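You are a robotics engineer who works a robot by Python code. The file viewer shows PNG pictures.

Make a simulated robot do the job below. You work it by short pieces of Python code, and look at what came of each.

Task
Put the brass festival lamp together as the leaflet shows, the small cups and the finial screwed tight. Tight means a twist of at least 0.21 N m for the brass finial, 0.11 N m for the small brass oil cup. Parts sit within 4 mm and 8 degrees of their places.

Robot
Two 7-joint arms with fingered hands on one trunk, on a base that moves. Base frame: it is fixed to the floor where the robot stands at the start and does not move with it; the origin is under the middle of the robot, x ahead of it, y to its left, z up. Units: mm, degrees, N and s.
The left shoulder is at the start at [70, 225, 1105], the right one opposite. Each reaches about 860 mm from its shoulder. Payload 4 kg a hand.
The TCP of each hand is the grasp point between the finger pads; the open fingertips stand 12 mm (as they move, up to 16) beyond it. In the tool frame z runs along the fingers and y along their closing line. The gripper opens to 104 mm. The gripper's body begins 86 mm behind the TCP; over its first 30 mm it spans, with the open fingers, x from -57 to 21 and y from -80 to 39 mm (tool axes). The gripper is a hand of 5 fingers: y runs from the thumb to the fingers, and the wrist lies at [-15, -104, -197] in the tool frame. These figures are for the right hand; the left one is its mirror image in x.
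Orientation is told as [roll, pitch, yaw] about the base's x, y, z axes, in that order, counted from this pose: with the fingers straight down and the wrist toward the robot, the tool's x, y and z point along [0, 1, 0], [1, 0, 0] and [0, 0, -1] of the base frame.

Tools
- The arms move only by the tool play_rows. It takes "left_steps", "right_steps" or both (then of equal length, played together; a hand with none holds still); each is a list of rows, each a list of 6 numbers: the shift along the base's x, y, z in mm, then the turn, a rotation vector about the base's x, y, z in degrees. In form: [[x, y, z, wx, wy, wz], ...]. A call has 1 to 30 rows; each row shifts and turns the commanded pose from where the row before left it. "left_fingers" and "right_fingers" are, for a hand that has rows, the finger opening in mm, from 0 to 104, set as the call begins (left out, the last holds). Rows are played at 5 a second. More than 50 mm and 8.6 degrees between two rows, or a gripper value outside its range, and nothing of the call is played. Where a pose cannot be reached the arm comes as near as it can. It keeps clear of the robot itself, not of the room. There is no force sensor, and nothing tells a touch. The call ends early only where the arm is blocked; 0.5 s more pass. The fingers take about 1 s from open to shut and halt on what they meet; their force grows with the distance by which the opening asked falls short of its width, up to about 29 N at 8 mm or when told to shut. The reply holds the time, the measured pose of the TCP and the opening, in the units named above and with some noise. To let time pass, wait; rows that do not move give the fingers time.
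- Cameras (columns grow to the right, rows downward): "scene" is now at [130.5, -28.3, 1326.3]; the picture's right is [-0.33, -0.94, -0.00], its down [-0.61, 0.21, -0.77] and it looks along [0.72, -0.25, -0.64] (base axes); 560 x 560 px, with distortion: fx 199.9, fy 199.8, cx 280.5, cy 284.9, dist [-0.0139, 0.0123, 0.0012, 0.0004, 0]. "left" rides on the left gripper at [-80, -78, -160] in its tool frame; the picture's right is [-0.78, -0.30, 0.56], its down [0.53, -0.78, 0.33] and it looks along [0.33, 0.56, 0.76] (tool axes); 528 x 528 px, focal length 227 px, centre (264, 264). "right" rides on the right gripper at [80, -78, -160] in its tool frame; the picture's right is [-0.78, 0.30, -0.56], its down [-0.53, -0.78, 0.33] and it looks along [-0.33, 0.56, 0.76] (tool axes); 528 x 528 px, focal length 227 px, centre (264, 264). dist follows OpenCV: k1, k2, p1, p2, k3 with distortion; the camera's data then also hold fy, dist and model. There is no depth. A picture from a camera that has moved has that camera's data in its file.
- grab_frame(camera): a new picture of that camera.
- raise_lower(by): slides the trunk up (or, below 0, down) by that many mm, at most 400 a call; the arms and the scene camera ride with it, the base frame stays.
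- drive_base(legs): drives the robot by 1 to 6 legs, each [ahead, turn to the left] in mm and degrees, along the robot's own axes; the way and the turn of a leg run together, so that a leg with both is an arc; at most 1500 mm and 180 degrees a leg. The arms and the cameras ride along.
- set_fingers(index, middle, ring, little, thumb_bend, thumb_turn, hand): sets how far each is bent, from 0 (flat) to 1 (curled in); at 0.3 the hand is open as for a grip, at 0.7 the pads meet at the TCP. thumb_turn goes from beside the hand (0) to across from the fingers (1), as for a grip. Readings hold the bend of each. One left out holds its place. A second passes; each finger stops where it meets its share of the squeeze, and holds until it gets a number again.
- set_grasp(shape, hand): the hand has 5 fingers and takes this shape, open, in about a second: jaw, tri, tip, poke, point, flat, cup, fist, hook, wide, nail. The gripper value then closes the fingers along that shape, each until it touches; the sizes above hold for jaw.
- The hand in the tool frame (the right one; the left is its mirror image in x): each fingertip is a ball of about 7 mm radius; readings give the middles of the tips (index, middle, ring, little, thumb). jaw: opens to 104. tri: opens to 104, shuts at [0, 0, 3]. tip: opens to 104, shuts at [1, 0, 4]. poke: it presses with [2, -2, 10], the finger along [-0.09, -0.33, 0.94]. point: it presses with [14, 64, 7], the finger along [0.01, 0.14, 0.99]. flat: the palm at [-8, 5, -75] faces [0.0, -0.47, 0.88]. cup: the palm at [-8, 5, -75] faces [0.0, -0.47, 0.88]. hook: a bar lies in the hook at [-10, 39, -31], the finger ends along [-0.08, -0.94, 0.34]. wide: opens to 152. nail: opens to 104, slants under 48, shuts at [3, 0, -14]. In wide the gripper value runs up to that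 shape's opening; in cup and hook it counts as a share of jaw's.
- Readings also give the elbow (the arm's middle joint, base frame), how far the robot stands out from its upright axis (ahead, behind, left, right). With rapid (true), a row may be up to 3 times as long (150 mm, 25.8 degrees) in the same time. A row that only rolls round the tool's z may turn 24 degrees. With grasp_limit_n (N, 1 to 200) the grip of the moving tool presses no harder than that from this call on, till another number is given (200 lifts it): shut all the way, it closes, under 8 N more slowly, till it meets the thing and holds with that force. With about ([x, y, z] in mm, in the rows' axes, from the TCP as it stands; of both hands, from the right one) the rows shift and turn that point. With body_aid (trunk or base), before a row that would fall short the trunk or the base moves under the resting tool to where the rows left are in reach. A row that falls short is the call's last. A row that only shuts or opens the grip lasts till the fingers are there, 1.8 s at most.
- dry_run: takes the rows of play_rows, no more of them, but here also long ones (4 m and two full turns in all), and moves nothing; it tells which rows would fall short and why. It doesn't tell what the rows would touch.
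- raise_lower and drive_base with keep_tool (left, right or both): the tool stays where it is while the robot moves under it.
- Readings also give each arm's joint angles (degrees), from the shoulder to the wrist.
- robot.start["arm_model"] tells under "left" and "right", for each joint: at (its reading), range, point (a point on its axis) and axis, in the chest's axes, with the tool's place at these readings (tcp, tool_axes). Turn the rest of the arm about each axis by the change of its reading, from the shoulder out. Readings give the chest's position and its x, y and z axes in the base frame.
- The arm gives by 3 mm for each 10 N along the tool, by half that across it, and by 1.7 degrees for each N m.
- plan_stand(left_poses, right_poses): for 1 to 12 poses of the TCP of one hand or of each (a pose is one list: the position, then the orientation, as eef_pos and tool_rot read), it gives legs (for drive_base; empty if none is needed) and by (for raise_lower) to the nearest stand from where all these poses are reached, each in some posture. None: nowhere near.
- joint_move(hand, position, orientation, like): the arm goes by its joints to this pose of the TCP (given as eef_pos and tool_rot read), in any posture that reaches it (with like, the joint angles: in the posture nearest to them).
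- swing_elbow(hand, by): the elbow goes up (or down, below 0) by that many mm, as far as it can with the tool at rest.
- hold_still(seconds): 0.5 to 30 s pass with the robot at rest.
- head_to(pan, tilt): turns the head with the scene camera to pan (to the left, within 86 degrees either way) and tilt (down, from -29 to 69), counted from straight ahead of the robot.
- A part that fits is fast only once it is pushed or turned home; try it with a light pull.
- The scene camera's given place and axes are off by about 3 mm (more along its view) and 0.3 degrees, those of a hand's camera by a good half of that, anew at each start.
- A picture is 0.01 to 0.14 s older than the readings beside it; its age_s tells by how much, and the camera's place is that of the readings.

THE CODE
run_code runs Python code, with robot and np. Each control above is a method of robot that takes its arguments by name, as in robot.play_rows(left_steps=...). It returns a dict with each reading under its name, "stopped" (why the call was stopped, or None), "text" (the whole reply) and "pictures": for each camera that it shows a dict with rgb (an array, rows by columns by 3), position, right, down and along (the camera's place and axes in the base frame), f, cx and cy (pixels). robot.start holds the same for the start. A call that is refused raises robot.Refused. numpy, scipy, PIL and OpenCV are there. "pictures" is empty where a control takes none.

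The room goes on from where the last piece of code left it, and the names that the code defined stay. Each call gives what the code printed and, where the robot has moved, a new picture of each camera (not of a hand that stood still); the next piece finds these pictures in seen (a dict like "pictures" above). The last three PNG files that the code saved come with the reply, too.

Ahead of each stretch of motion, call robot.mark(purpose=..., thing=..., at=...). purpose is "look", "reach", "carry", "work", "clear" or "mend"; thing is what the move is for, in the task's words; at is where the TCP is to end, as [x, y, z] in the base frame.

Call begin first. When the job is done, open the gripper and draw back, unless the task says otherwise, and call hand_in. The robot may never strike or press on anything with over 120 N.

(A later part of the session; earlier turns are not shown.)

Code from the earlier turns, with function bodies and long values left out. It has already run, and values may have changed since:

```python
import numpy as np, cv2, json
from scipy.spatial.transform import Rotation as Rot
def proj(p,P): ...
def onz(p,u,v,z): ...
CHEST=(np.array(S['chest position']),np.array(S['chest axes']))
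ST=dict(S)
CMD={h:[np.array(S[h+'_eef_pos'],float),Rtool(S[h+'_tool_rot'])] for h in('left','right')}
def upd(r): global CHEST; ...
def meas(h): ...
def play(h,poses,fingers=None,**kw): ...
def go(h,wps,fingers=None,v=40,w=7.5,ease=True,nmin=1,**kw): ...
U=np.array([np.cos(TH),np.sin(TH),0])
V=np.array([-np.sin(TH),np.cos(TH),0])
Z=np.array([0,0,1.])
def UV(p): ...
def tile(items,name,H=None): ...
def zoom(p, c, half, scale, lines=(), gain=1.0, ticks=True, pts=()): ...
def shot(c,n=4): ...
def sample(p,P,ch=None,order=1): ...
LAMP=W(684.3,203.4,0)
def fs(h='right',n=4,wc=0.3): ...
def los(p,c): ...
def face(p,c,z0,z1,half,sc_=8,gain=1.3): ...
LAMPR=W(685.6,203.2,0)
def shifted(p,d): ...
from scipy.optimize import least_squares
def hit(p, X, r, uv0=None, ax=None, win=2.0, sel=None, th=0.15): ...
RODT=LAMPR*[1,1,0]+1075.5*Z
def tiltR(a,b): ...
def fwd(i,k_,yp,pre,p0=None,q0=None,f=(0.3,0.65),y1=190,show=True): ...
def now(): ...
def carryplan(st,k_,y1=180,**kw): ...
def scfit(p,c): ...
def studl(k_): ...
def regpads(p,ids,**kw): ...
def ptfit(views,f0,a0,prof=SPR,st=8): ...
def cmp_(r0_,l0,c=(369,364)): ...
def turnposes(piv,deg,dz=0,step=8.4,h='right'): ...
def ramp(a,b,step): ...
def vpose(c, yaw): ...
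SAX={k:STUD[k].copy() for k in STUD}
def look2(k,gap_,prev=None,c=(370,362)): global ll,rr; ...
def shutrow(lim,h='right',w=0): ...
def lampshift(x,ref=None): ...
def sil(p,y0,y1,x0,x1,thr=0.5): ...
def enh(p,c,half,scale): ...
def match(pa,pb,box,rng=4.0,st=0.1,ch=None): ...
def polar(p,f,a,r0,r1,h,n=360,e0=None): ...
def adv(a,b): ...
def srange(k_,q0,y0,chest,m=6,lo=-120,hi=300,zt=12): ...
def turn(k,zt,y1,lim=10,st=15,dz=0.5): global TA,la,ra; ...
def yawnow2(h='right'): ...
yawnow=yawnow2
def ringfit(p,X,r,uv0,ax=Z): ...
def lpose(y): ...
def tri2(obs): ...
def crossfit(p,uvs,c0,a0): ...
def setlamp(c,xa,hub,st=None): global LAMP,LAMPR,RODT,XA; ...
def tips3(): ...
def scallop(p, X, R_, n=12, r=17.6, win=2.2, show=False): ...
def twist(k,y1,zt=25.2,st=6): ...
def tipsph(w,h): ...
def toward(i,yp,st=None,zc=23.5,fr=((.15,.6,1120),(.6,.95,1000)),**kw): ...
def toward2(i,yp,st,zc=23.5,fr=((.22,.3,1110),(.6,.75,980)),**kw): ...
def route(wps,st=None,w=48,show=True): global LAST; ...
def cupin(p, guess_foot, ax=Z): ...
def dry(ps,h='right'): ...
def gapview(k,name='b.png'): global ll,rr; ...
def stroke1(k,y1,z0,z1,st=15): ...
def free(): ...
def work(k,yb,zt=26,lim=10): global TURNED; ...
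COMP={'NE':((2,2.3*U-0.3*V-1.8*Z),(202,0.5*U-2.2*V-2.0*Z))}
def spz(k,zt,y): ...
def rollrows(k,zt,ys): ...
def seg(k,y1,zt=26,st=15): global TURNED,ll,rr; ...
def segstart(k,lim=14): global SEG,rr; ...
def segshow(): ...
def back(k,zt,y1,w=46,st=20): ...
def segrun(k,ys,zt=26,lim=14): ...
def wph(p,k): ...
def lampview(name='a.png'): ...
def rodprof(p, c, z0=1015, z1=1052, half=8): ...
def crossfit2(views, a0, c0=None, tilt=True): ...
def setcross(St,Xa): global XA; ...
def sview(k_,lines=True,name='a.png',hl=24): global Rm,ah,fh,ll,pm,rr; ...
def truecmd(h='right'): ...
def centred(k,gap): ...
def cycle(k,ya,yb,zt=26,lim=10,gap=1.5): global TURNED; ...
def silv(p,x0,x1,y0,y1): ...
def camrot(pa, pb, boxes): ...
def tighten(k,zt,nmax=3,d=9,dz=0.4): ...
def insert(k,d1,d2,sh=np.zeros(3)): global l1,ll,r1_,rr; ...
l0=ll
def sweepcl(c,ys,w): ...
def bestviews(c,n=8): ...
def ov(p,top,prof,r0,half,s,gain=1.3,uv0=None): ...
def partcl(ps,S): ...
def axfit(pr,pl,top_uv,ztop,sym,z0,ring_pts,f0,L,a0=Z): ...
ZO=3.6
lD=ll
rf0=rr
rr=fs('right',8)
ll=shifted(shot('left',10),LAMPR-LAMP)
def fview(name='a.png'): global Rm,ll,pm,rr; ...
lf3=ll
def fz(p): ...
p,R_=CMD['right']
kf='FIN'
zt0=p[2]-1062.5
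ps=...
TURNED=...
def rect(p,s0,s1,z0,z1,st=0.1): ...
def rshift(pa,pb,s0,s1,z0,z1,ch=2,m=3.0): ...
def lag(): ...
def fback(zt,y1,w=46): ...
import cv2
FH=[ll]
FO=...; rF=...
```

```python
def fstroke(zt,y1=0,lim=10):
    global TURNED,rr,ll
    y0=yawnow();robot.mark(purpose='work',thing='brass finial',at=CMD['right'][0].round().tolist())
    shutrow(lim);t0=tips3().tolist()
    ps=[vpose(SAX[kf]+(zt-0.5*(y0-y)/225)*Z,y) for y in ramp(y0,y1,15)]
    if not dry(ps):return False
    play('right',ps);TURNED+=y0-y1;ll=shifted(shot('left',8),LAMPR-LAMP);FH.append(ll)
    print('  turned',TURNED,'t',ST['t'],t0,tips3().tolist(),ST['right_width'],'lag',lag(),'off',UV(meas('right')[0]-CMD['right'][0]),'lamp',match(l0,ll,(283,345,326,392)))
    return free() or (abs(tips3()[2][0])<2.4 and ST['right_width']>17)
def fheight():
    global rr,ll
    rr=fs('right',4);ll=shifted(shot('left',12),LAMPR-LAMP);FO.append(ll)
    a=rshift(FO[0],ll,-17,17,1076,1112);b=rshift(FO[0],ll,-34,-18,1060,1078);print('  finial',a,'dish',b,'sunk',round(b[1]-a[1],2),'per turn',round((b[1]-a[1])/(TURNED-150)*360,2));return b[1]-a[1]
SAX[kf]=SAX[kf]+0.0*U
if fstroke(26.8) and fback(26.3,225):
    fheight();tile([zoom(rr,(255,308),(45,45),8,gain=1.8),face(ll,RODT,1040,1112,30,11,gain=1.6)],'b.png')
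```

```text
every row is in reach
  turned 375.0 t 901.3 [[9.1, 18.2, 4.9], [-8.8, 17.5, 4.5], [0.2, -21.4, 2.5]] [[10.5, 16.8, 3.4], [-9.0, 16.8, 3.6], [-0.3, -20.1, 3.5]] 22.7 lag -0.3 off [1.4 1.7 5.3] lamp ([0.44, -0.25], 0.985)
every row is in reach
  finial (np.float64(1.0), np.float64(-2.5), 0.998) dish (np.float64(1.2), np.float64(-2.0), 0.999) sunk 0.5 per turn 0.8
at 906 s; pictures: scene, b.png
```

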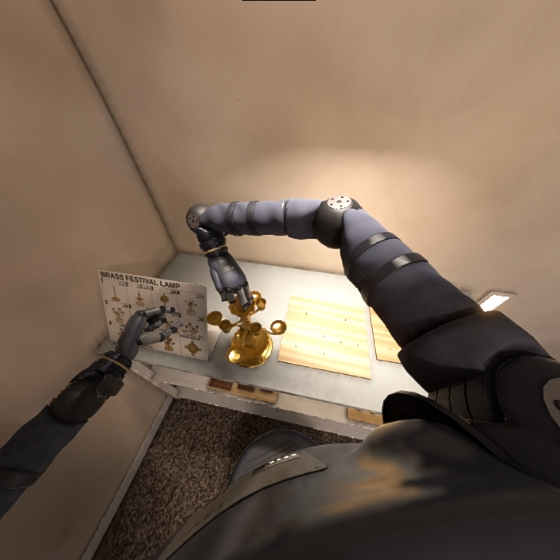

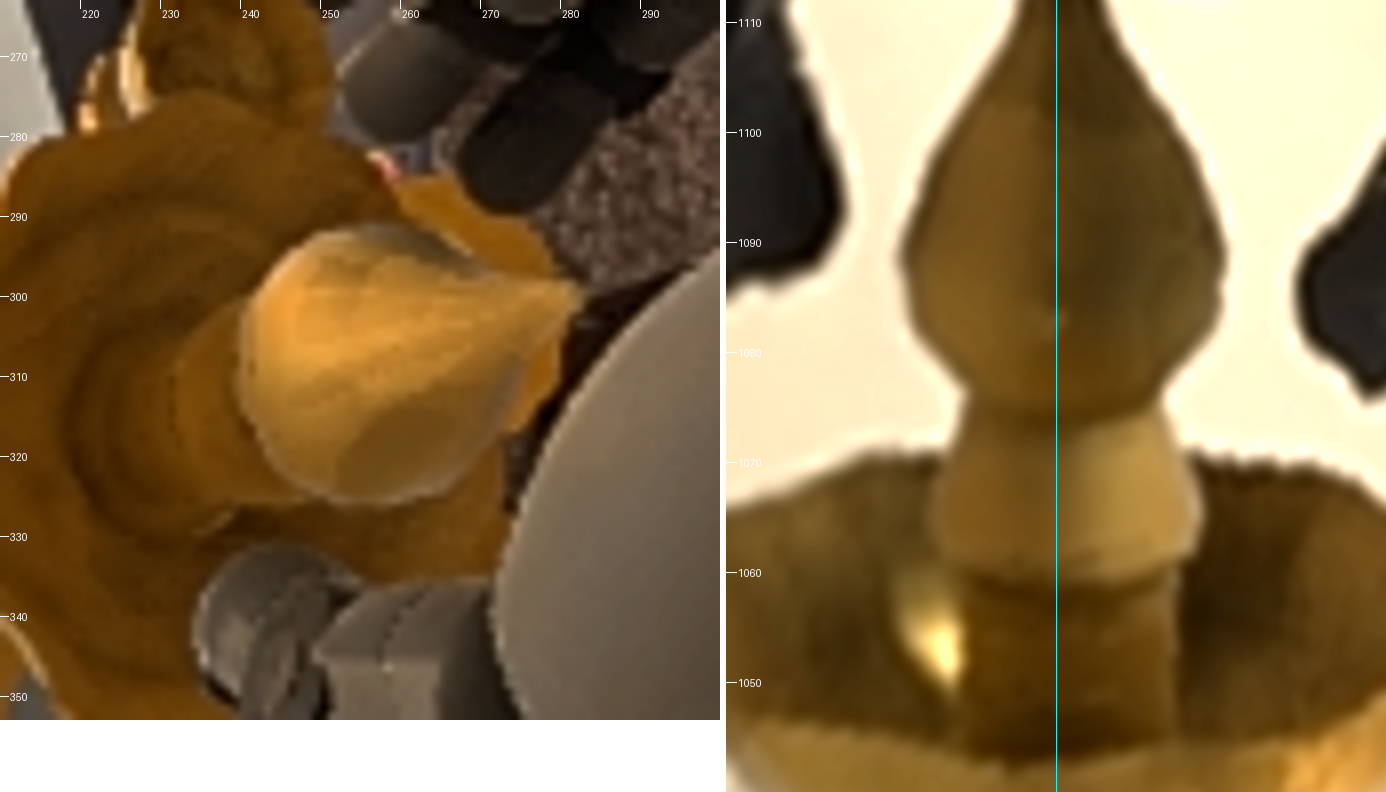

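```python
print(match(FO[0],FO[1],(283,345,326,392)),match(FO[0],FO[1],(365,285,392,318)),match(FO[0],FO[1],(300,420,420,500)),match(lD,FO[1],(365,285,392,318)))
print(UV(FO[0]['position']),UV(FO[1]['position']),UV(lD['position']))
def fixpose(p,ref):
    q=dict(ref);q['rgb']=p['rgb'];return q
a=rshift(FO[0],fixpose(FO[1],FO[0]),-17,17,1076,1112);b=rshift(FO[0],fixpose(FO[1],FO[0]),-34,-18,1060,1078);print(a,b)
# finial in the hand
pm,Rm=rr['tool'];print(Rm.T@(onz(rr,282.6,299.8,pm[2]+(1065.8+60-pm[2]))-pm),UV(pm))
tile([face(fixpose(q,lD),RODT,1045,1080,18,22,gain=1.7) for q in (lD,FO[1])],'a.png')
```

```text
([0.25, 0.0], 0.998) ([0.12, 0.06], 0.994) ([0.19, -0.06], 0.996) ([0.19, 0.06], 0.822)
[ 418.   342.2 1171.4] [ 416.8  342.1 1169.8] [ 418.   342.3 1171.4]
(np.float64(0.1), np.float64(-0.5), 0.998) (np.float64(0.4), np.float64(0.0), 0.999)
[  0.4  -2.6 -33.8] [ 683.8  218.6 1092. ]
at 906 s; pictures: a.png
```

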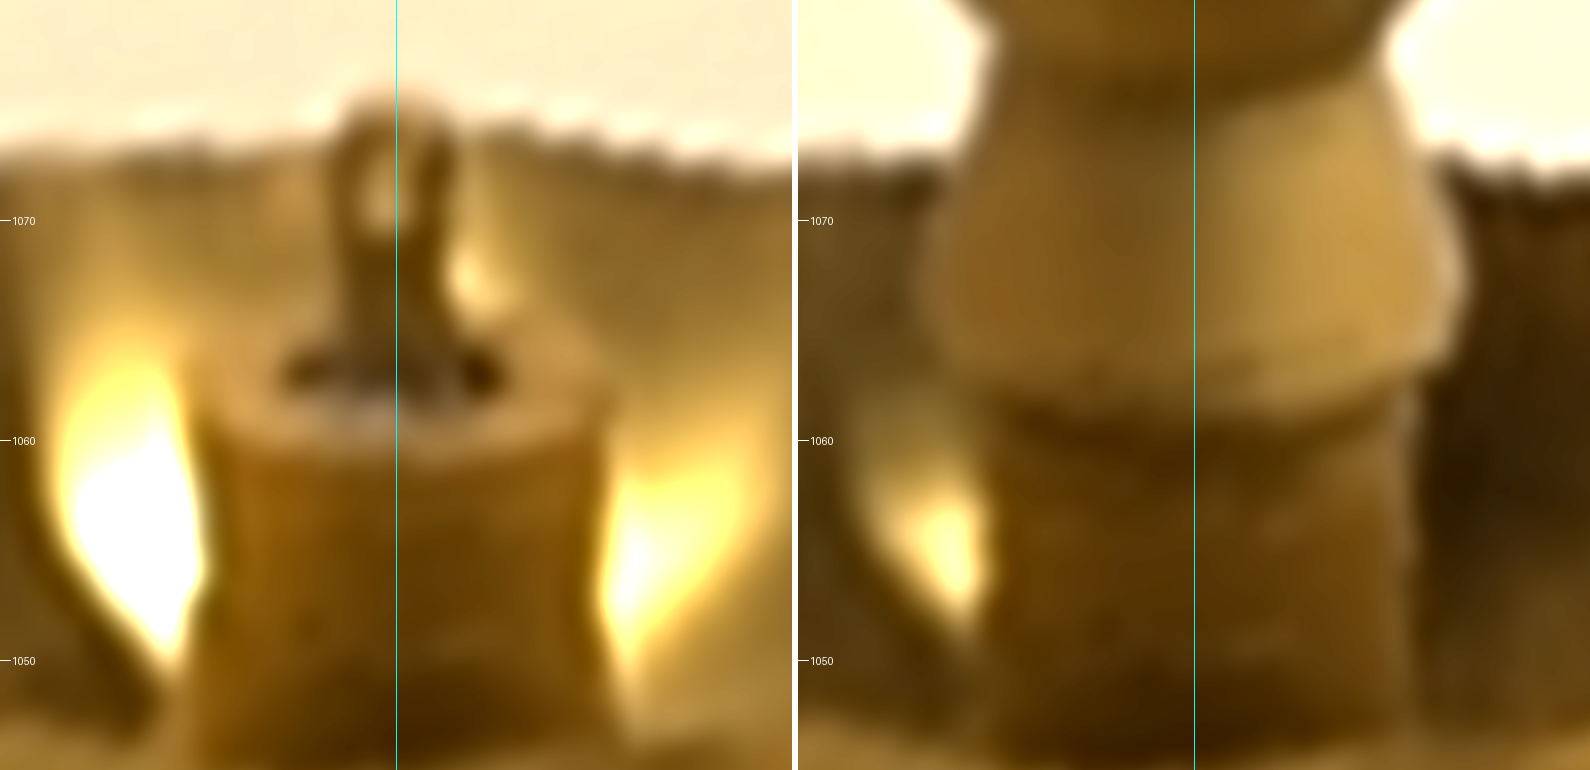

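```python
COMP[kf]=((150,np.zeros(3)),(225,1.2*U+1.2*V))
def fstroke(zt,y1=0,lim=10):
    global TURNED,rr,ll
    y0=yawnow();robot.mark(purpose='work',thing='brass finial',at=CMD['right'][0].round().tolist())
    p0=spz(kf,zt,y0)
    if np.linalg.norm(p0[0]-CMD['right'][0])>0.3:play('right',[p0]*4,0,grasp_limit_n=lim)
    else:shutrow(lim)
    t0=tips3().tolist()
    ps=[spz(kf,zt-0.5*(y0-y)/225,y) for y in ramp(y0,y1,15)]
    if not dry(ps):return False
    play('right',ps);TURNED+=y0-y1;ll=shifted(shot('left',8),LAMPR-LAMP);FH.append(ll)
    print('  turned',TURNED,'t',ST['t'],t0,tips3().tolist(),ST['right_width'],'lag',lag(),'off',UV(meas('right')[0]-CMD['right'][0]),'lamp',match(l0,ll,(283,345,326,392)))
    return abs(tips3()[2][0])<2.6 and ST['right_width']>17
def fheight():
    global rr,ll
    rr=fs('right',4);ll=fixpose(shot('left',12),FO[0]);FO.append(ll)
    a=rshift(FO[0],ll,-17,17,1076,1112);b=rshift(FO[0],ll,-34,-18,1060,1078);s=b[1]-a[1];print('  finial',a,'dish',b,'sunk',round(s,2),'per turn',round(s/(TURNED-150)*360,2));return s
zt=25.8
for i in range(3):
    if not fstroke(zt):break
    zt-=0.5
    if not fback(zt,225):break
    s=fheight()
    if s<(TURNED-150)/360*0.8-0.35:break
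tile([zoom(rr,(255,308),(45,45),8,gain=1.8),face(ll,RODT,1040,1112,30,11,gain=1.6)],'b.png')
```

```text
every row is in reach
  turned 600.0 t 910.7 [[8.5, 18.0, 4.0], [-8.8, 21.0, 3.8], [-0.6, -20.4, 2.6]] [[8.7, 17.3, 3.8], [-9.1, 16.7, 2.8], [0.3, -19.9, 3.3]] 23.2 lag 0.0 off [0.8 1.  5.6] lamp ([0.0, -0.62], 0.985)
every row is in reach
  finial (np.float64(-0.3), np.float64(-1.6), 0.996) dish (np.float64(-0.1), np.float64(-0.2), 0.999) sunk 1.4 per turn 1.12
every row is in reach
  turned 825.0 t 920.8 [[8.7, 19.1, 4.5], [-8.9, 20.3, 4.8], [-0.1, -18.7, 2.9]] [[9.2, 16.1, 4.1], [-8.5, 17.6, 3.6], [-0.1, -18.7, 2.9]] 21.9 lag 0.0 off [1.5 0.8 6.9] lamp ([0.56, 0.06], 0.985)
every row is in reach
  finial (np.float64(0.1), np.float64(-2.1), 0.994) dish (np.float64(0.2), np.float64(-0.1), 0.999) sunk 2.0 per turn 1.07
every row is in reach
  turned 1050.0 t 930.6 [[10.4, 15.2, 4.6], [-7.8, 18.5, 4.2], [-0.5, -18.5, 3.4]] [[9.0, 15.3, 3.7], [-8.3, 16.7, 3.2], [-0.3, -19.1, 1.9]] 21.9 lag 0.3 off [1.3 2.4 6.9] lamp ([0.94, -0.44], 0.983)
every row is in reach
  finial (np.float64(0.0), np.float64(-2.6), 0.993) dish (np.float64(-0.1), np.float64(-0.1), 1.0) sunk 2.5 per turn 1.0
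at 935 s; pictures: scene, b.png
```

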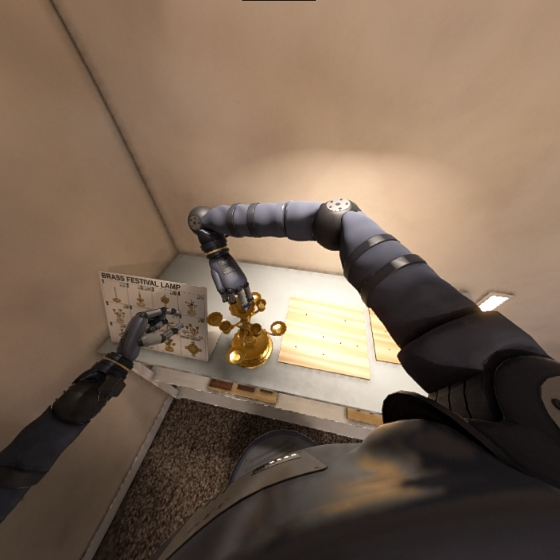

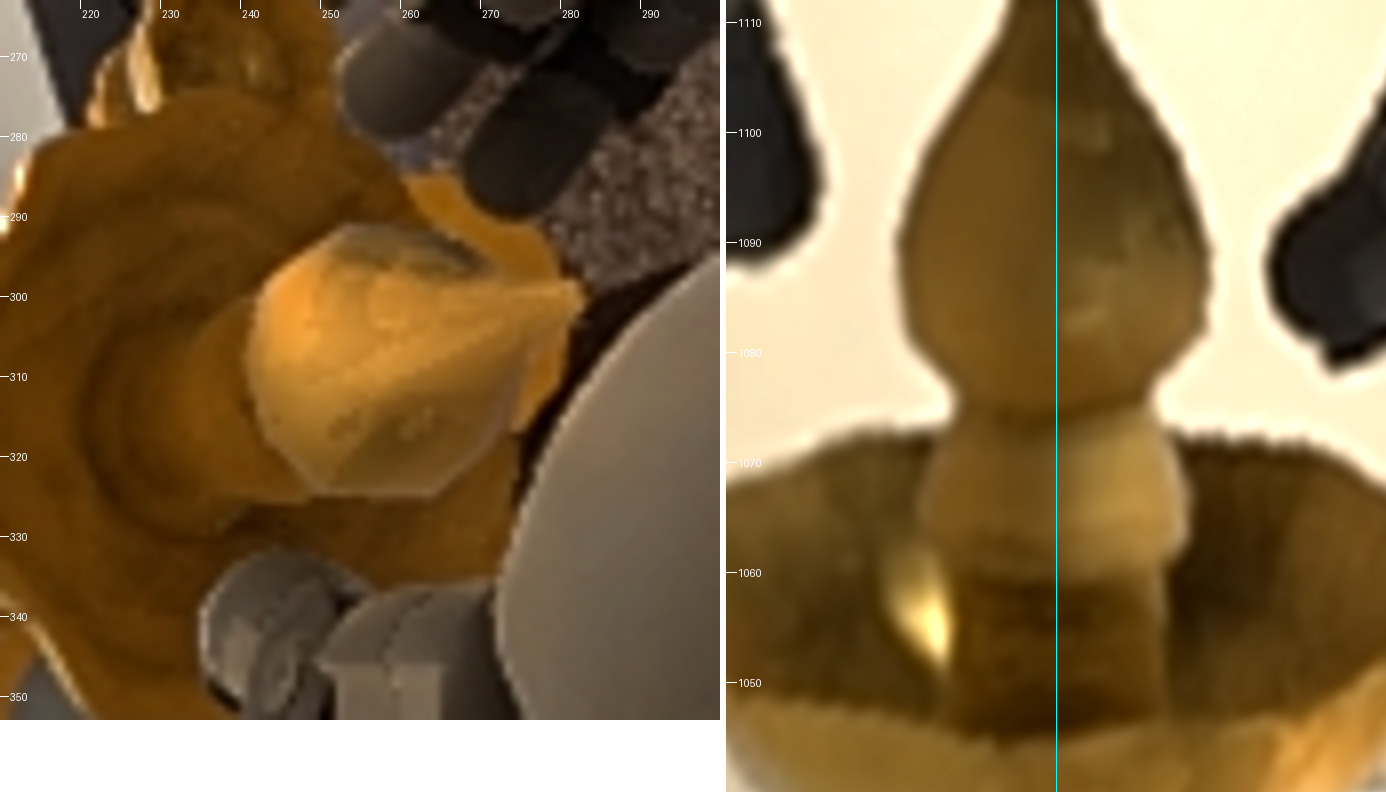

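```python
print('now',UV(meas('right')[0]-CMD['right'][0]),UV(rr['tool'][0]-RODT),UV(CHEST[0]),lag())
for nm,b in (('cupL',(283,345,326,392)),('foot',(300,440,400,500)),('leaflet',(120,330,200,420)),('dish',(362,285,385,312)),('NWcup',(350,345,380,385))):
    print(nm,[match(FH[0],q,b)[0] for q in FH[1:]],'| open',[match(FO[0],q,b)[0] for q in FO[1:]])
tile([face(fixpose(q,FO[0]),RODT,1050,1125,30,7,gain=1.4) for q in (FH[0],FH[1],FH[3],FH[4])],'a.png')
```

```text
now [ 1.1 -2.   6.3] [ 1.7 -0.4 15.8] [ 237.6   -0.6 1339.5] 0.2
cupL [[0.19, 0.0], [-0.19, -0.31], [0.31, 0.25], [0.75, -0.19]] | open [[0.25, 0.0], [-0.06, 0.06], [0.12, 0.0], [0.06, -0.06]]
foot [[0.19, 0.0], [-0.25, -0.44], [0.25, 0.12], [0.56, -0.19]] | open [[0.25, 0.0], [-0.12, -0.06], [0.12, 0.0], [0.06, -0.06]]
leaflet [[0.06, 0.0], [0.0, -0.25], [0.19, 0.12], [0.31, -0.25]] | open [[0.19, 0.0], [0.0, 0.06], [0.12, 0.0], [0.06, 0.0]]
dish [[0.31, 0.0], [-0.31, -0.31], [0.25, 0.38], [0.81, -0.12]] | open [[0.12, 0.06], [-0.25, 0.12], [0.06, 0.12], [0.06, 0.06]]
NWcup [[0.38, 0.0], [-0.25, -0.62], [0.38, 0.25], [1.0, -0.25]] | open [[0.19, -0.06], [-0.19, 0.0], [0.06, 0.0], [0.06, -0.06]]
at 935 s; pictures: a.png
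```

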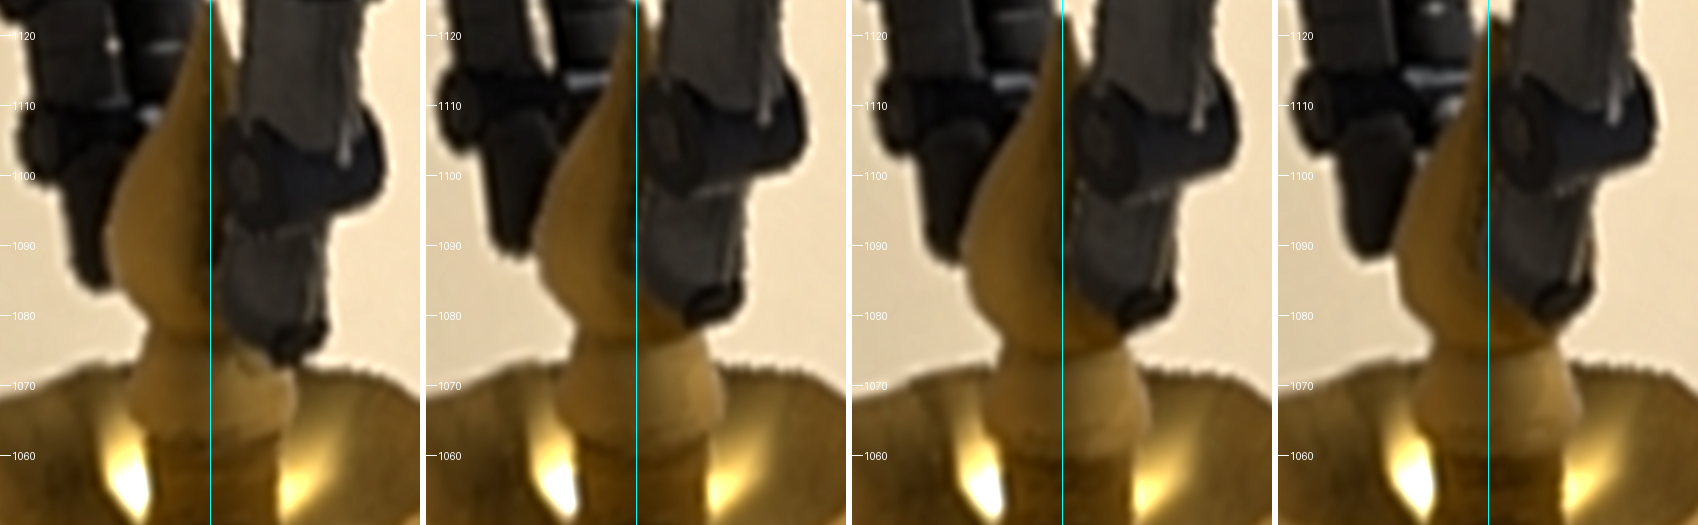

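```python
d=truecmd();print(UV(d),UV(d.mean(0)))
pm,Rm=rr['tool']
ub=hit(rr,RODT*[1,1,0]+1087.9*Z,14.8,win=3);Xb=onz(rr,*ub,1087.9);print('bulb in tool',Rm.T@(Xb-pm),'tip',Rm.T@(onz(rr,282.3,299.7,1123.4)-pm),UV(Xb-RODT))
print(UV(CMD['right'][0]-RODT))
```

```text
[[ 1.9 -0.2  4.9]
 [ 1.6 -0.3  5.2]
 [ 1.9 -0.9  5.8]
 [ 2.8 -0.7  4.6]
 [ 0.8 -0.5  4.8]] [ 1.8 -0.5  5.1]
bulb in tool [-1.8 -0.3  3.4] tip [ -0.4  -1.6 -32.1] [ 0.6  1.1 12.4]
[ 0.3  1.1 11.3]
at 935 s; pictures: scene
```

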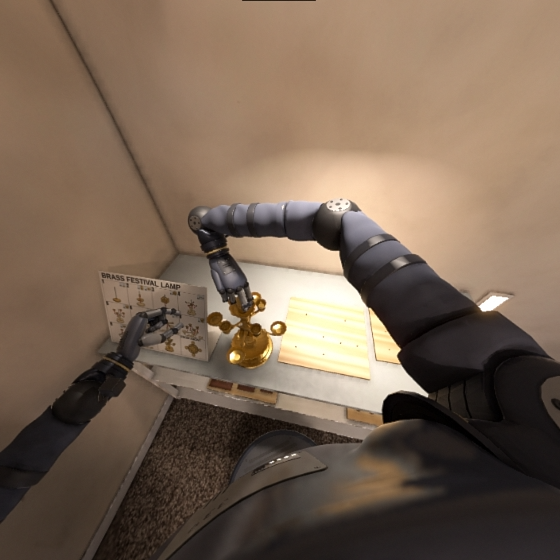

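```python
CMD['right'][0]=CMD['right'][0]+d.mean(0);COMP.pop(kf);SAX[kf]=CMD['right'][0]*[1,1,0]+1062.5*Z
zt=CMD['right'][0][2]-1062.5-3.0;print(zt)
def fstroke(zt,y1=0,lim=10):
    global TURNED,rr,ll
    y0=yawnow();p0=spz(kf,zt,y0);robot.mark(purpose='work',thing='brass finial',at=p0[0].round().tolist())
    if np.linalg.norm(p0[0]-CMD['right'][0])>0.3:play('right',[p0]*4,0,grasp_limit_n=lim)
    else:shutrow(lim)
    t0=tips3().tolist();ps=[spz(kf,zt,y) for y in ramp(y0,y1,15)]
    if not dry(ps):return False
    play('right',ps);TURNED+=y0-y1;ll=fixpose(shot('left',8),FO[0]);FH.append(ll)
    print('  turned',TURNED,'t',ST['t'],t0,tips3().tolist(),ST['right_width'],'lag',lag(),'off',UV(meas('right')[0]-CMD['right'][0]),'lamp',match(l0,ll,(283,345,326,392)),'leaflet',match(l0,ll,(120,330,200,420)))
    return abs(tips3()[2][0])<2.6 and ST['right_width']>17
if fstroke(zt) and fback(zt,225):
    s=fheight()
tile([zoom(rr,(255,308),(45,45),8,gain=1.8),face(ll,RODT,1040,1112,30,11,gain=1.6)],'b.png')
tile([face(fixpose(q,lD),RODT,1045,1080,18,22,gain=1.7) for q in (lD,ll)],'a.png')
```

```text
26.3599999999999
every row is in reach
  turned 1275.0 t 940.0 [[8.5, 18.0, 4.6], [-9.3, 20.5, 3.9], [0.5, -21.0, 2.8]] [[9.1, 13.4, 4.5], [-7.3, 18.8, 4.0], [-1.9, -19.7, 3.1]] 19.4 lag 0.2 off [-2.2  2.5  0.8] lamp ([0.69, -0.31], 0.984) leaflet ([0.44, -0.31], 0.99)
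every row is in reach
  finial (np.float64(0.1), np.float64(-3.2), 0.99) dish (np.float64(0.1), np.float64(-0.1), 0.999) sunk 3.1 per turn 0.99
at 944 s; pictures: scene, right, b.png, a.png
```

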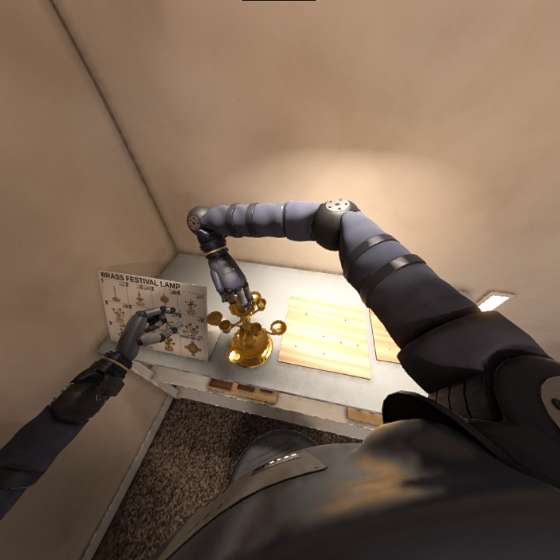

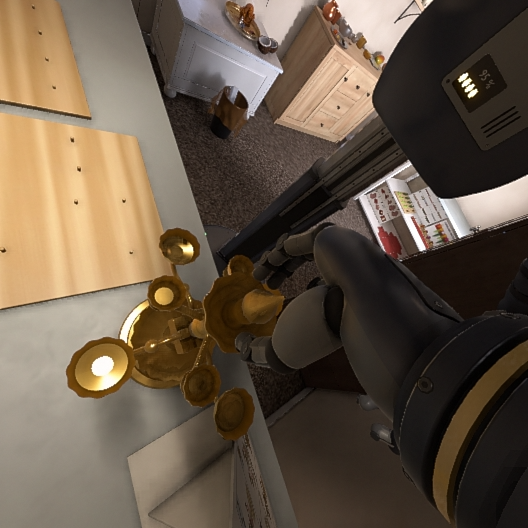

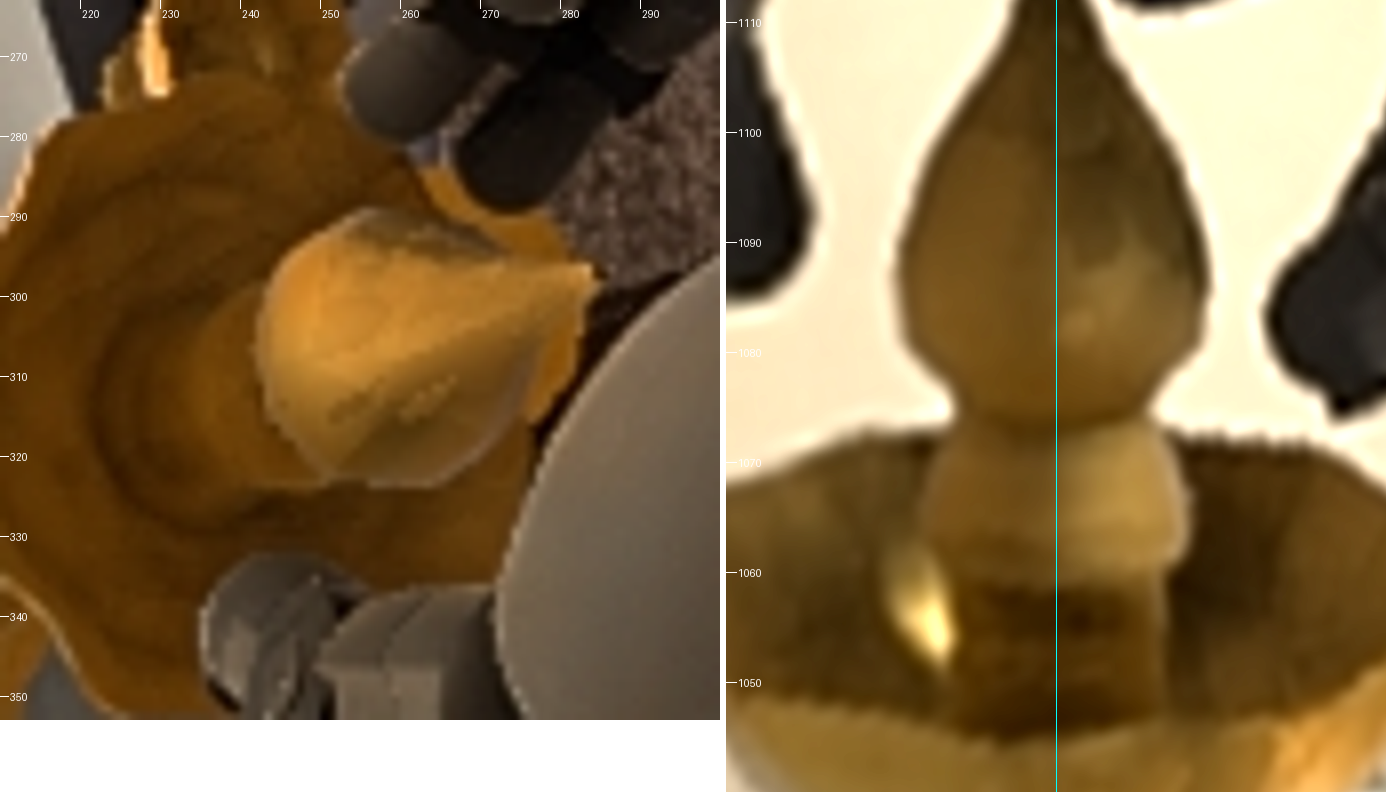

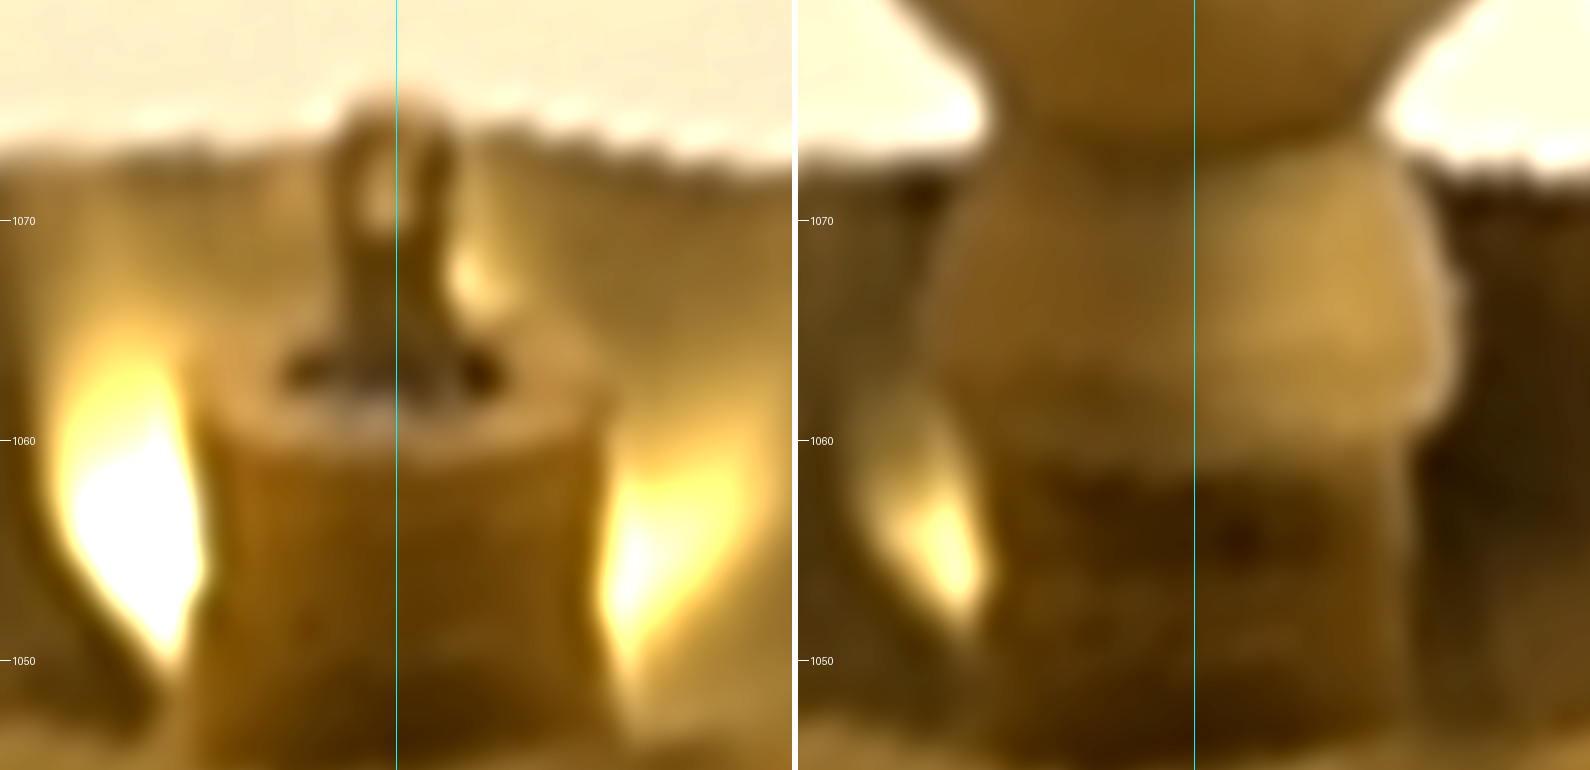

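```python
def centre3():
    t=tips3()[:,:2];o=least_squares(lambda y:np.linalg.norm(t-y[:2],axis=1)-y[2],[0,0,19]);return o.x.round(1)
def lagm(n=6):
    L=[];P=[]
    for i in range(n):
        r=robot.grab_frame(camera='left');upd(r);L.append(lag());P.append(meas('right')[0])
    return round(float(np.mean(L)),2),round(float(np.std(L)),2),UV(np.mean(P,0)-CMD['right'][0]).round(1)
def fstat():
    global rr,ll
    lg=lagm();rr=fs('right',4);ll=fixpose(shot('left',6),FO[0]);FS.append((yawnow(),rr,ll))
    m1=np.array(match(FO[0],ll,(283,345,326,392))[0]);m0=np.array(match(FO[0],ll,(120,330,200,420))[0]);m2=np.array(match(FO[0],ll,(300,440,400,500))[0]);m3=np.array(match(FO[0],ll,(350,345,380,385))[0])
    print('yaw',round(yawnow()),'turned',TURNED,'lag',lg,tips3().tolist(),'w',ST['right_width'],'c',centre3(),'cupL',(m1-m0).round(2),'foot',(m2-m0).round(2),'NW',(m3-m0).round(2))
    return lg[0]
def fturn(y1,st=15):
    global TURNED;y0=yawnow();c=CMD['right'][0];n=int(np.ceil(abs(y1-y0)/st-1e-6))
    play('right',[vpose(c,y) for y in np.linspace(y0,y1,n+1)[1:]]);TURNED+=y0-y1;return fstat()
FS=[];fstat()
```

```text
yaw 225 turned 1275.0 lag (0.4, 0.0, array([ 0.1, -1.3, -0.7])) [[8.7, 29.6, 4.5], [-8.4, 31.1, 3.4], [-0.2, -31.4, 4.3]] w 47.4 c [-2.5  0.1 31.6] cupL [0. 0.] foot [-0.1 -0.1] NW [-0.1  0. ]
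at 944 s; pictures: none, as the robot has not moved
```

```python
p,R_=CMD['right'];p=p+3.0*Z-0.5*V+0.3*U
robot.mark(purpose='work',thing='brass finial',at=p.round().tolist())
play('right',[(p,R_)]*4,0,grasp_limit_n=29)
play('right',[(p-1.2*Z,R_)]) if False else None
fstat()
for y in (165,120):
    fturn(y)
    if tips3()[2][0]<-3.2 or ST['right_width']<16:break
tile([zoom(x[1],(258,307),(32,30),7,gain=1.8) for x in FS[-4:]],'a.png')
```

```text
yaw 225 turned 1275.0 lag (0.3, 0.0, array([ 0.3, -1.1, -0.5])) [[9.4, 16.7, 4.4], [-9.2, 21.1, 4.0], [-0.3, -20.8, 3.0]] w 25.8 c [-4.3  0.2 21.4] cupL [-0.1 -0.1] foot [-0.1 -0.1] NW [-0.2 -0.1]
yaw 165 turned 1335.0 lag (0.0, 0.0, array([-1.1, -3.2,  0.4])) [[8.2, 15.8, 4.5], [-9.0, 19.5, 3.7], [-0.1, -16.0, 1.8]] w 19.4 c [-3.8  1.9 18.3] cupL [-0.2 -0.2] foot [-0.2 -0.6] NW [-0.6 -0.2]
yaw 120 turned 1380.0 lag (0.2, 0.0, array([-3.9, -1.2,  1.9])) [[8.2, 15.8, 4.5], [-8.4, 18.5, 2.7], [0.5, -15.7, 1.5]] w 19.3 c [-2.6  1.8 17.7] cupL [-0.4 -0.2] foot [-0.4 -0.6] NW [-0.9 -0.3]
at 948 s; pictures: scene, right, a.png
```

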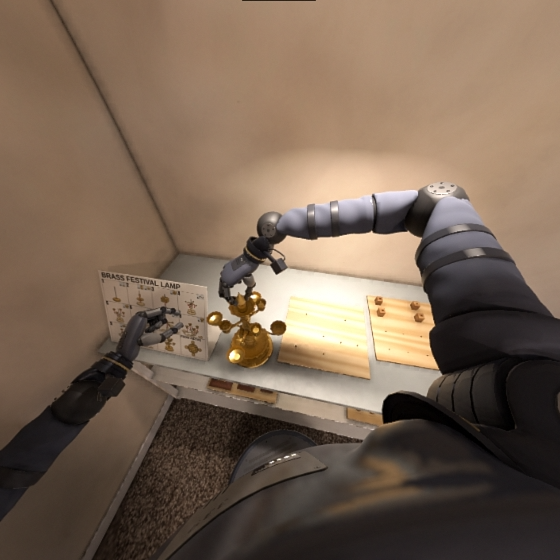

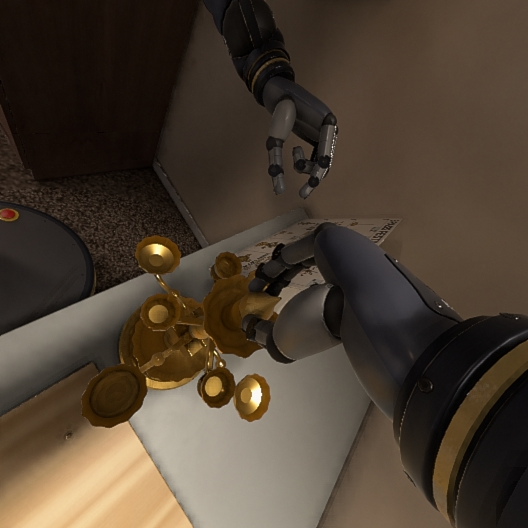

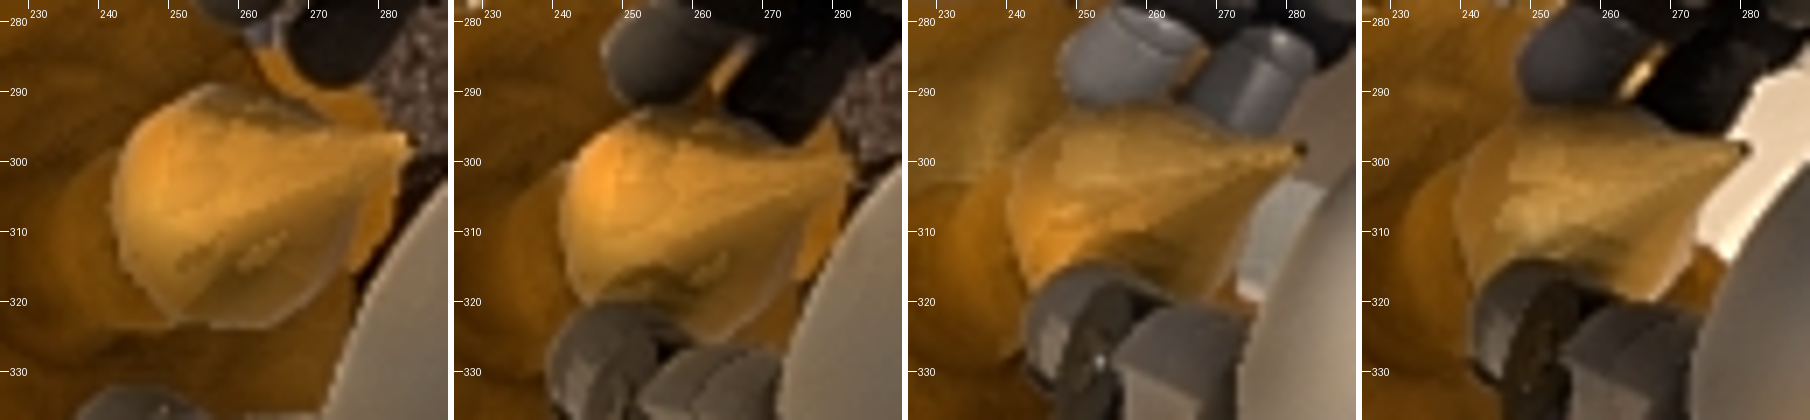

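```python
tile([face(x[2],RODT,1050,1125,32,7,gain=1.4) for x in FS[-4:]],'a.png')
for x in FS[-4:]:
    pm,Rm=x[1]['tool'];print(x[0],UV(pm-RODT))
print(UV(CMD['right'][0]-RODT))
```

```text
225.0 [ 2.2 -0.4 13.5]
225.0 [ 2.7 -1.3 16.7]
165.0 [ 1.1 -2.3 17.1]
120.0 [ 0.2 -0.9 17.3]
[ 2.4  0.  16.4]
at 948 s; pictures: a.png
```

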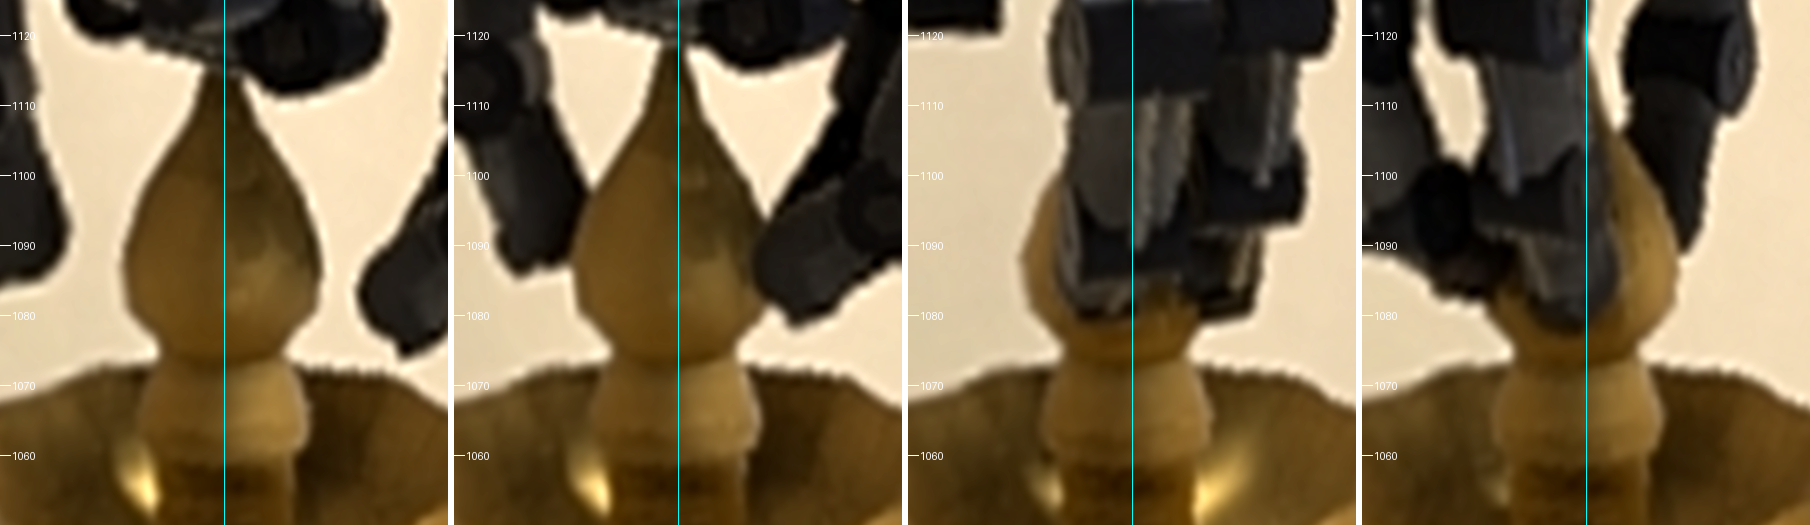

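```python
p,R_=CMD['right'];p=p-1.3*U-1.4*V-1.5*Z
c=p;y0=yawnow()
play('right',[vpose(c,y0-5)]+[vpose(c,y) for y in (103,90,76)]);TURNED+=y0-76
fstat();print(UV(truecmd().mean(0)))
tile([zoom(x[1],(258,307),(32,30),7,gain=1.8) for x in FS[-2:]]+[face(x[2],RODT,1055,1115,32,7,gain=1.4) for x in FS[-2:]],'a.png')
```

```text
yaw 76 turned 1424.0 lag (0.3, 0.0, array([-4.8,  0.7,  3.5])) [[8.2, 15.8, 4.5], [-8.9, 17.9, 3.2], [-0.1, -15.9, 1.8]] w 19.3 c [-2.2  1.6 17.6] cupL [ 0.1 -0.2] foot [-0.1 -0.3] NW [-0.3 -0.3]
[ 0.5 -0.9  0.7]
at 949 s; pictures: scene, right, a.png
```

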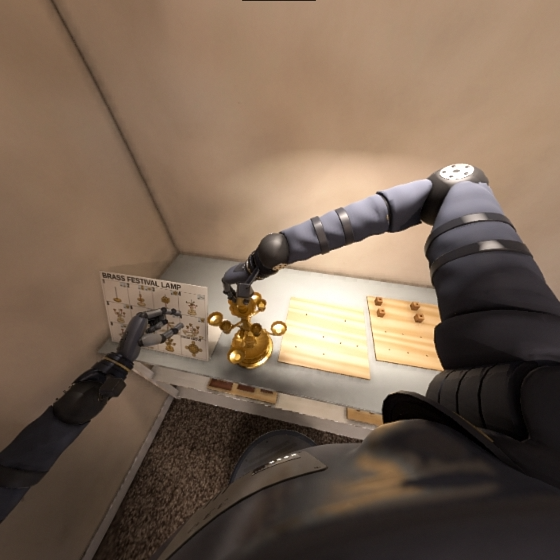

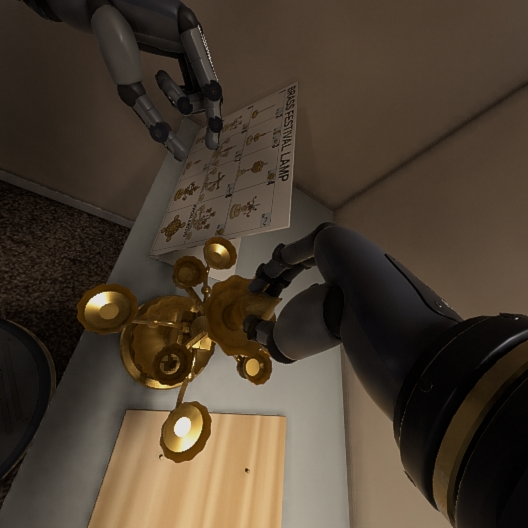

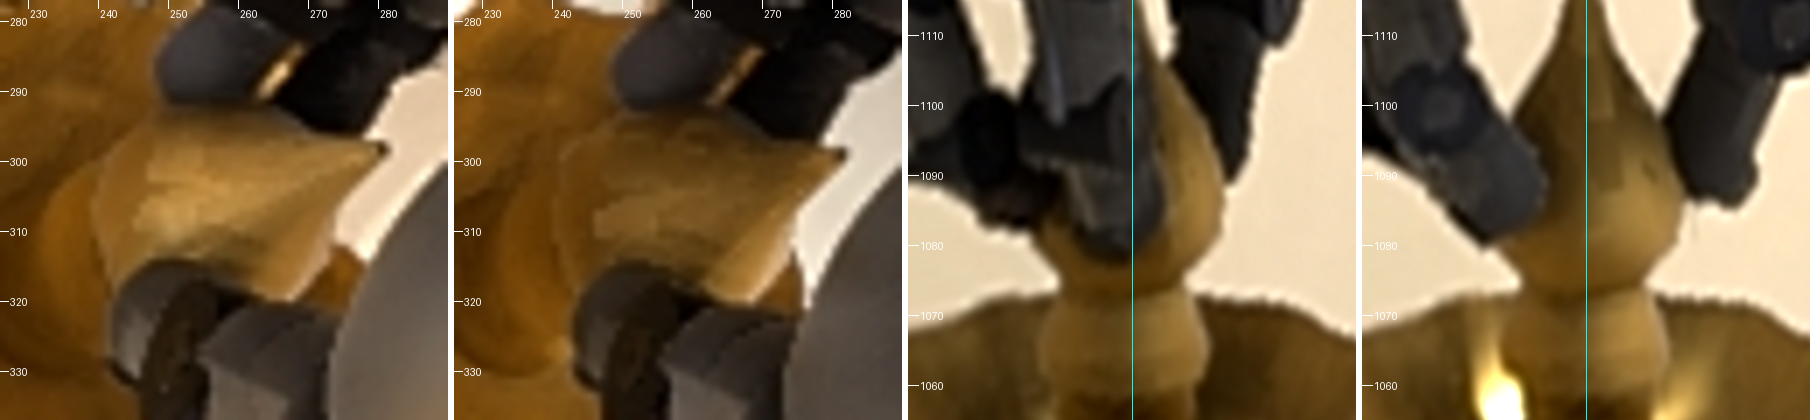

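```python
for i in range(4):
    lg=fturn(yawnow()-10,5)
    m=np.array(match(FO[0],ll,(283,345,326,392))[0])-np.array(match(FO[0],ll,(120,330,200,420))[0])
    if tips3()[2][0]<-3.2 or ST['right_width']<15.5 or lg>0.75 or np.abs(m).max()>1.2:break
tile([zoom(x[1],(258,307),(26,24),7,gain=1.8) for x in FS[-5:]],'a.png')
```

```text
yaw 66 turned 1434.0 lag (0.6, 0.0, array([-4.8,  1. ,  3.5])) [[8.2, 15.8, 4.5], [-8.9, 17.9, 3.2], [-0.1, -15.9, 1.8]] w 19.4 c [-2.2  1.6 17.6] cupL [-0.1 -0.2] foot [-0.2 -0.3] NW [-0.4 -0.2]
yaw 56 turned 1444.0 lag (0.5, 0.0, array([-4.3,  1.8,  3.6])) [[8.2, 15.8, 4.5], [-8.9, 17.9, 3.2], [-0.1, -15.9, 1.8]] w 19.3 c [-2.2  1.6 17.6] cupL [-0.1 -0.2] foot [-0.2 -0.4] NW [-0.4 -0.2]
yaw 46 turned 1454.0 lag (0.5, 0.0, array([-4.3,  2.2,  3.5])) [[8.2, 15.8, 4.5], [-8.9, 17.9, 3.2], [-0.1, -15.9, 1.8]] w 19.4 c [-2.2  1.6 17.6] cupL [ 0.  -0.2] foot [-0.2 -0.4] NW [-0.4 -0.2]
yaw 36 turned 1464.0 lag (0.6, 0.0, array([-4.5,  3.9,  1.6])) [[8.2, 15.8, 4.5], [-8.9, 17.9, 3.2], [-0.1, -15.9, 1.8]] w 19.4 c [-2.2  1.6 17.6] cupL [ 0.4 -0.1] foot [ 0.2 -0.1] NW [ 0.2 -0.1]
at 953 s; pictures: scene, right, a.png
```

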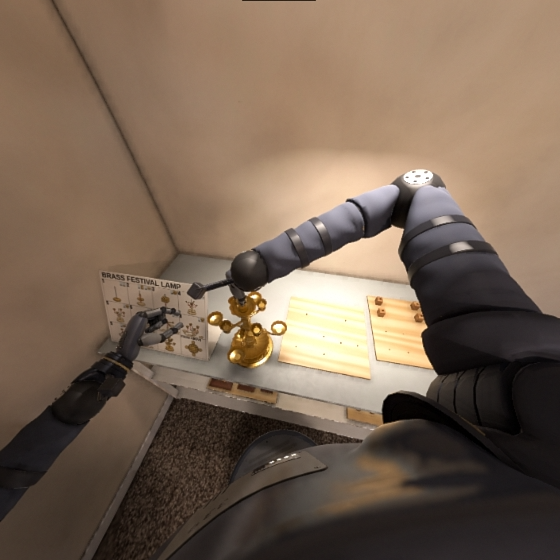

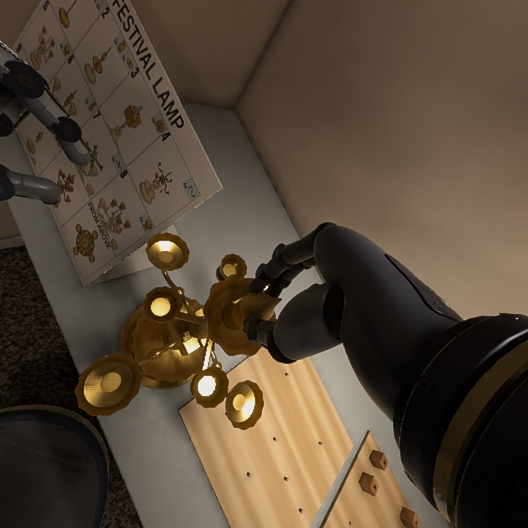

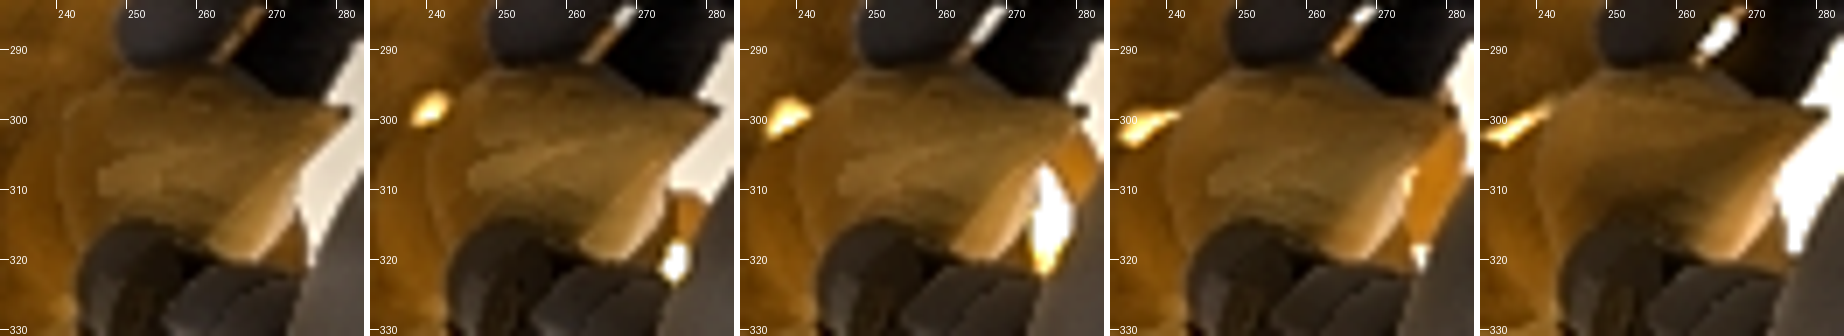

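```python
for x in FS:
    a=rshift(FO[-1],x[2],-14,-5,1071,1081);b=rshift(FO[-1],x[2],-34,-18,1060,1078);print(round(x[0]),a,b,round(b[1]-a[1],2))
tile([zoom(q,(258,307),(30,26),10,gain=1.8) for q in (rf0,rF,FS[0][1])],'a.png')
tile([face(q,RODT,1050,1125,20,8,gain=1.5) for q in FO],'b.png')
```

```text
225 (np.float64(0.0), np.float64(0.0), 1.0) (np.float64(0.0), np.float64(0.0), 1.0) 0.0
225 (np.float64(-0.3), np.float64(-0.1), 0.997) (np.float64(-0.5), np.float64(-0.1), 0.999) 0.0
165 (np.float64(-0.7), np.float64(-0.1), 0.993) (np.float64(-0.4), np.float64(-0.1), 1.0) 0.0
120 (np.float64(-1.0), np.float64(-0.2), 0.996) (np.float64(-1.1), np.float64(-0.1), 0.999) 0.1
76 (np.float64(-0.1), np.float64(-0.2), 0.987) (np.float64(0.0), np.float64(0.1), 0.999) 0.3
66 (np.float64(-0.2), np.float64(-0.1), 0.992) (np.float64(0.0), np.float64(0.1), 0.999) 0.2
56 (np.float64(-0.1), np.float64(0.0), 0.991) (np.float64(0.2), np.float64(0.1), 0.999) 0.1
46 (np.float64(-0.1), np.float64(-0.3), 0.988) (np.float64(0.2), np.float64(0.0), 1.0) 0.3
36 (np.float64(0.7), np.float64(0.1), 0.992) (np.float64(1.0), np.float64(0.5), 0.998) 0.4
at 953 s; pictures: a.png, b.png
```

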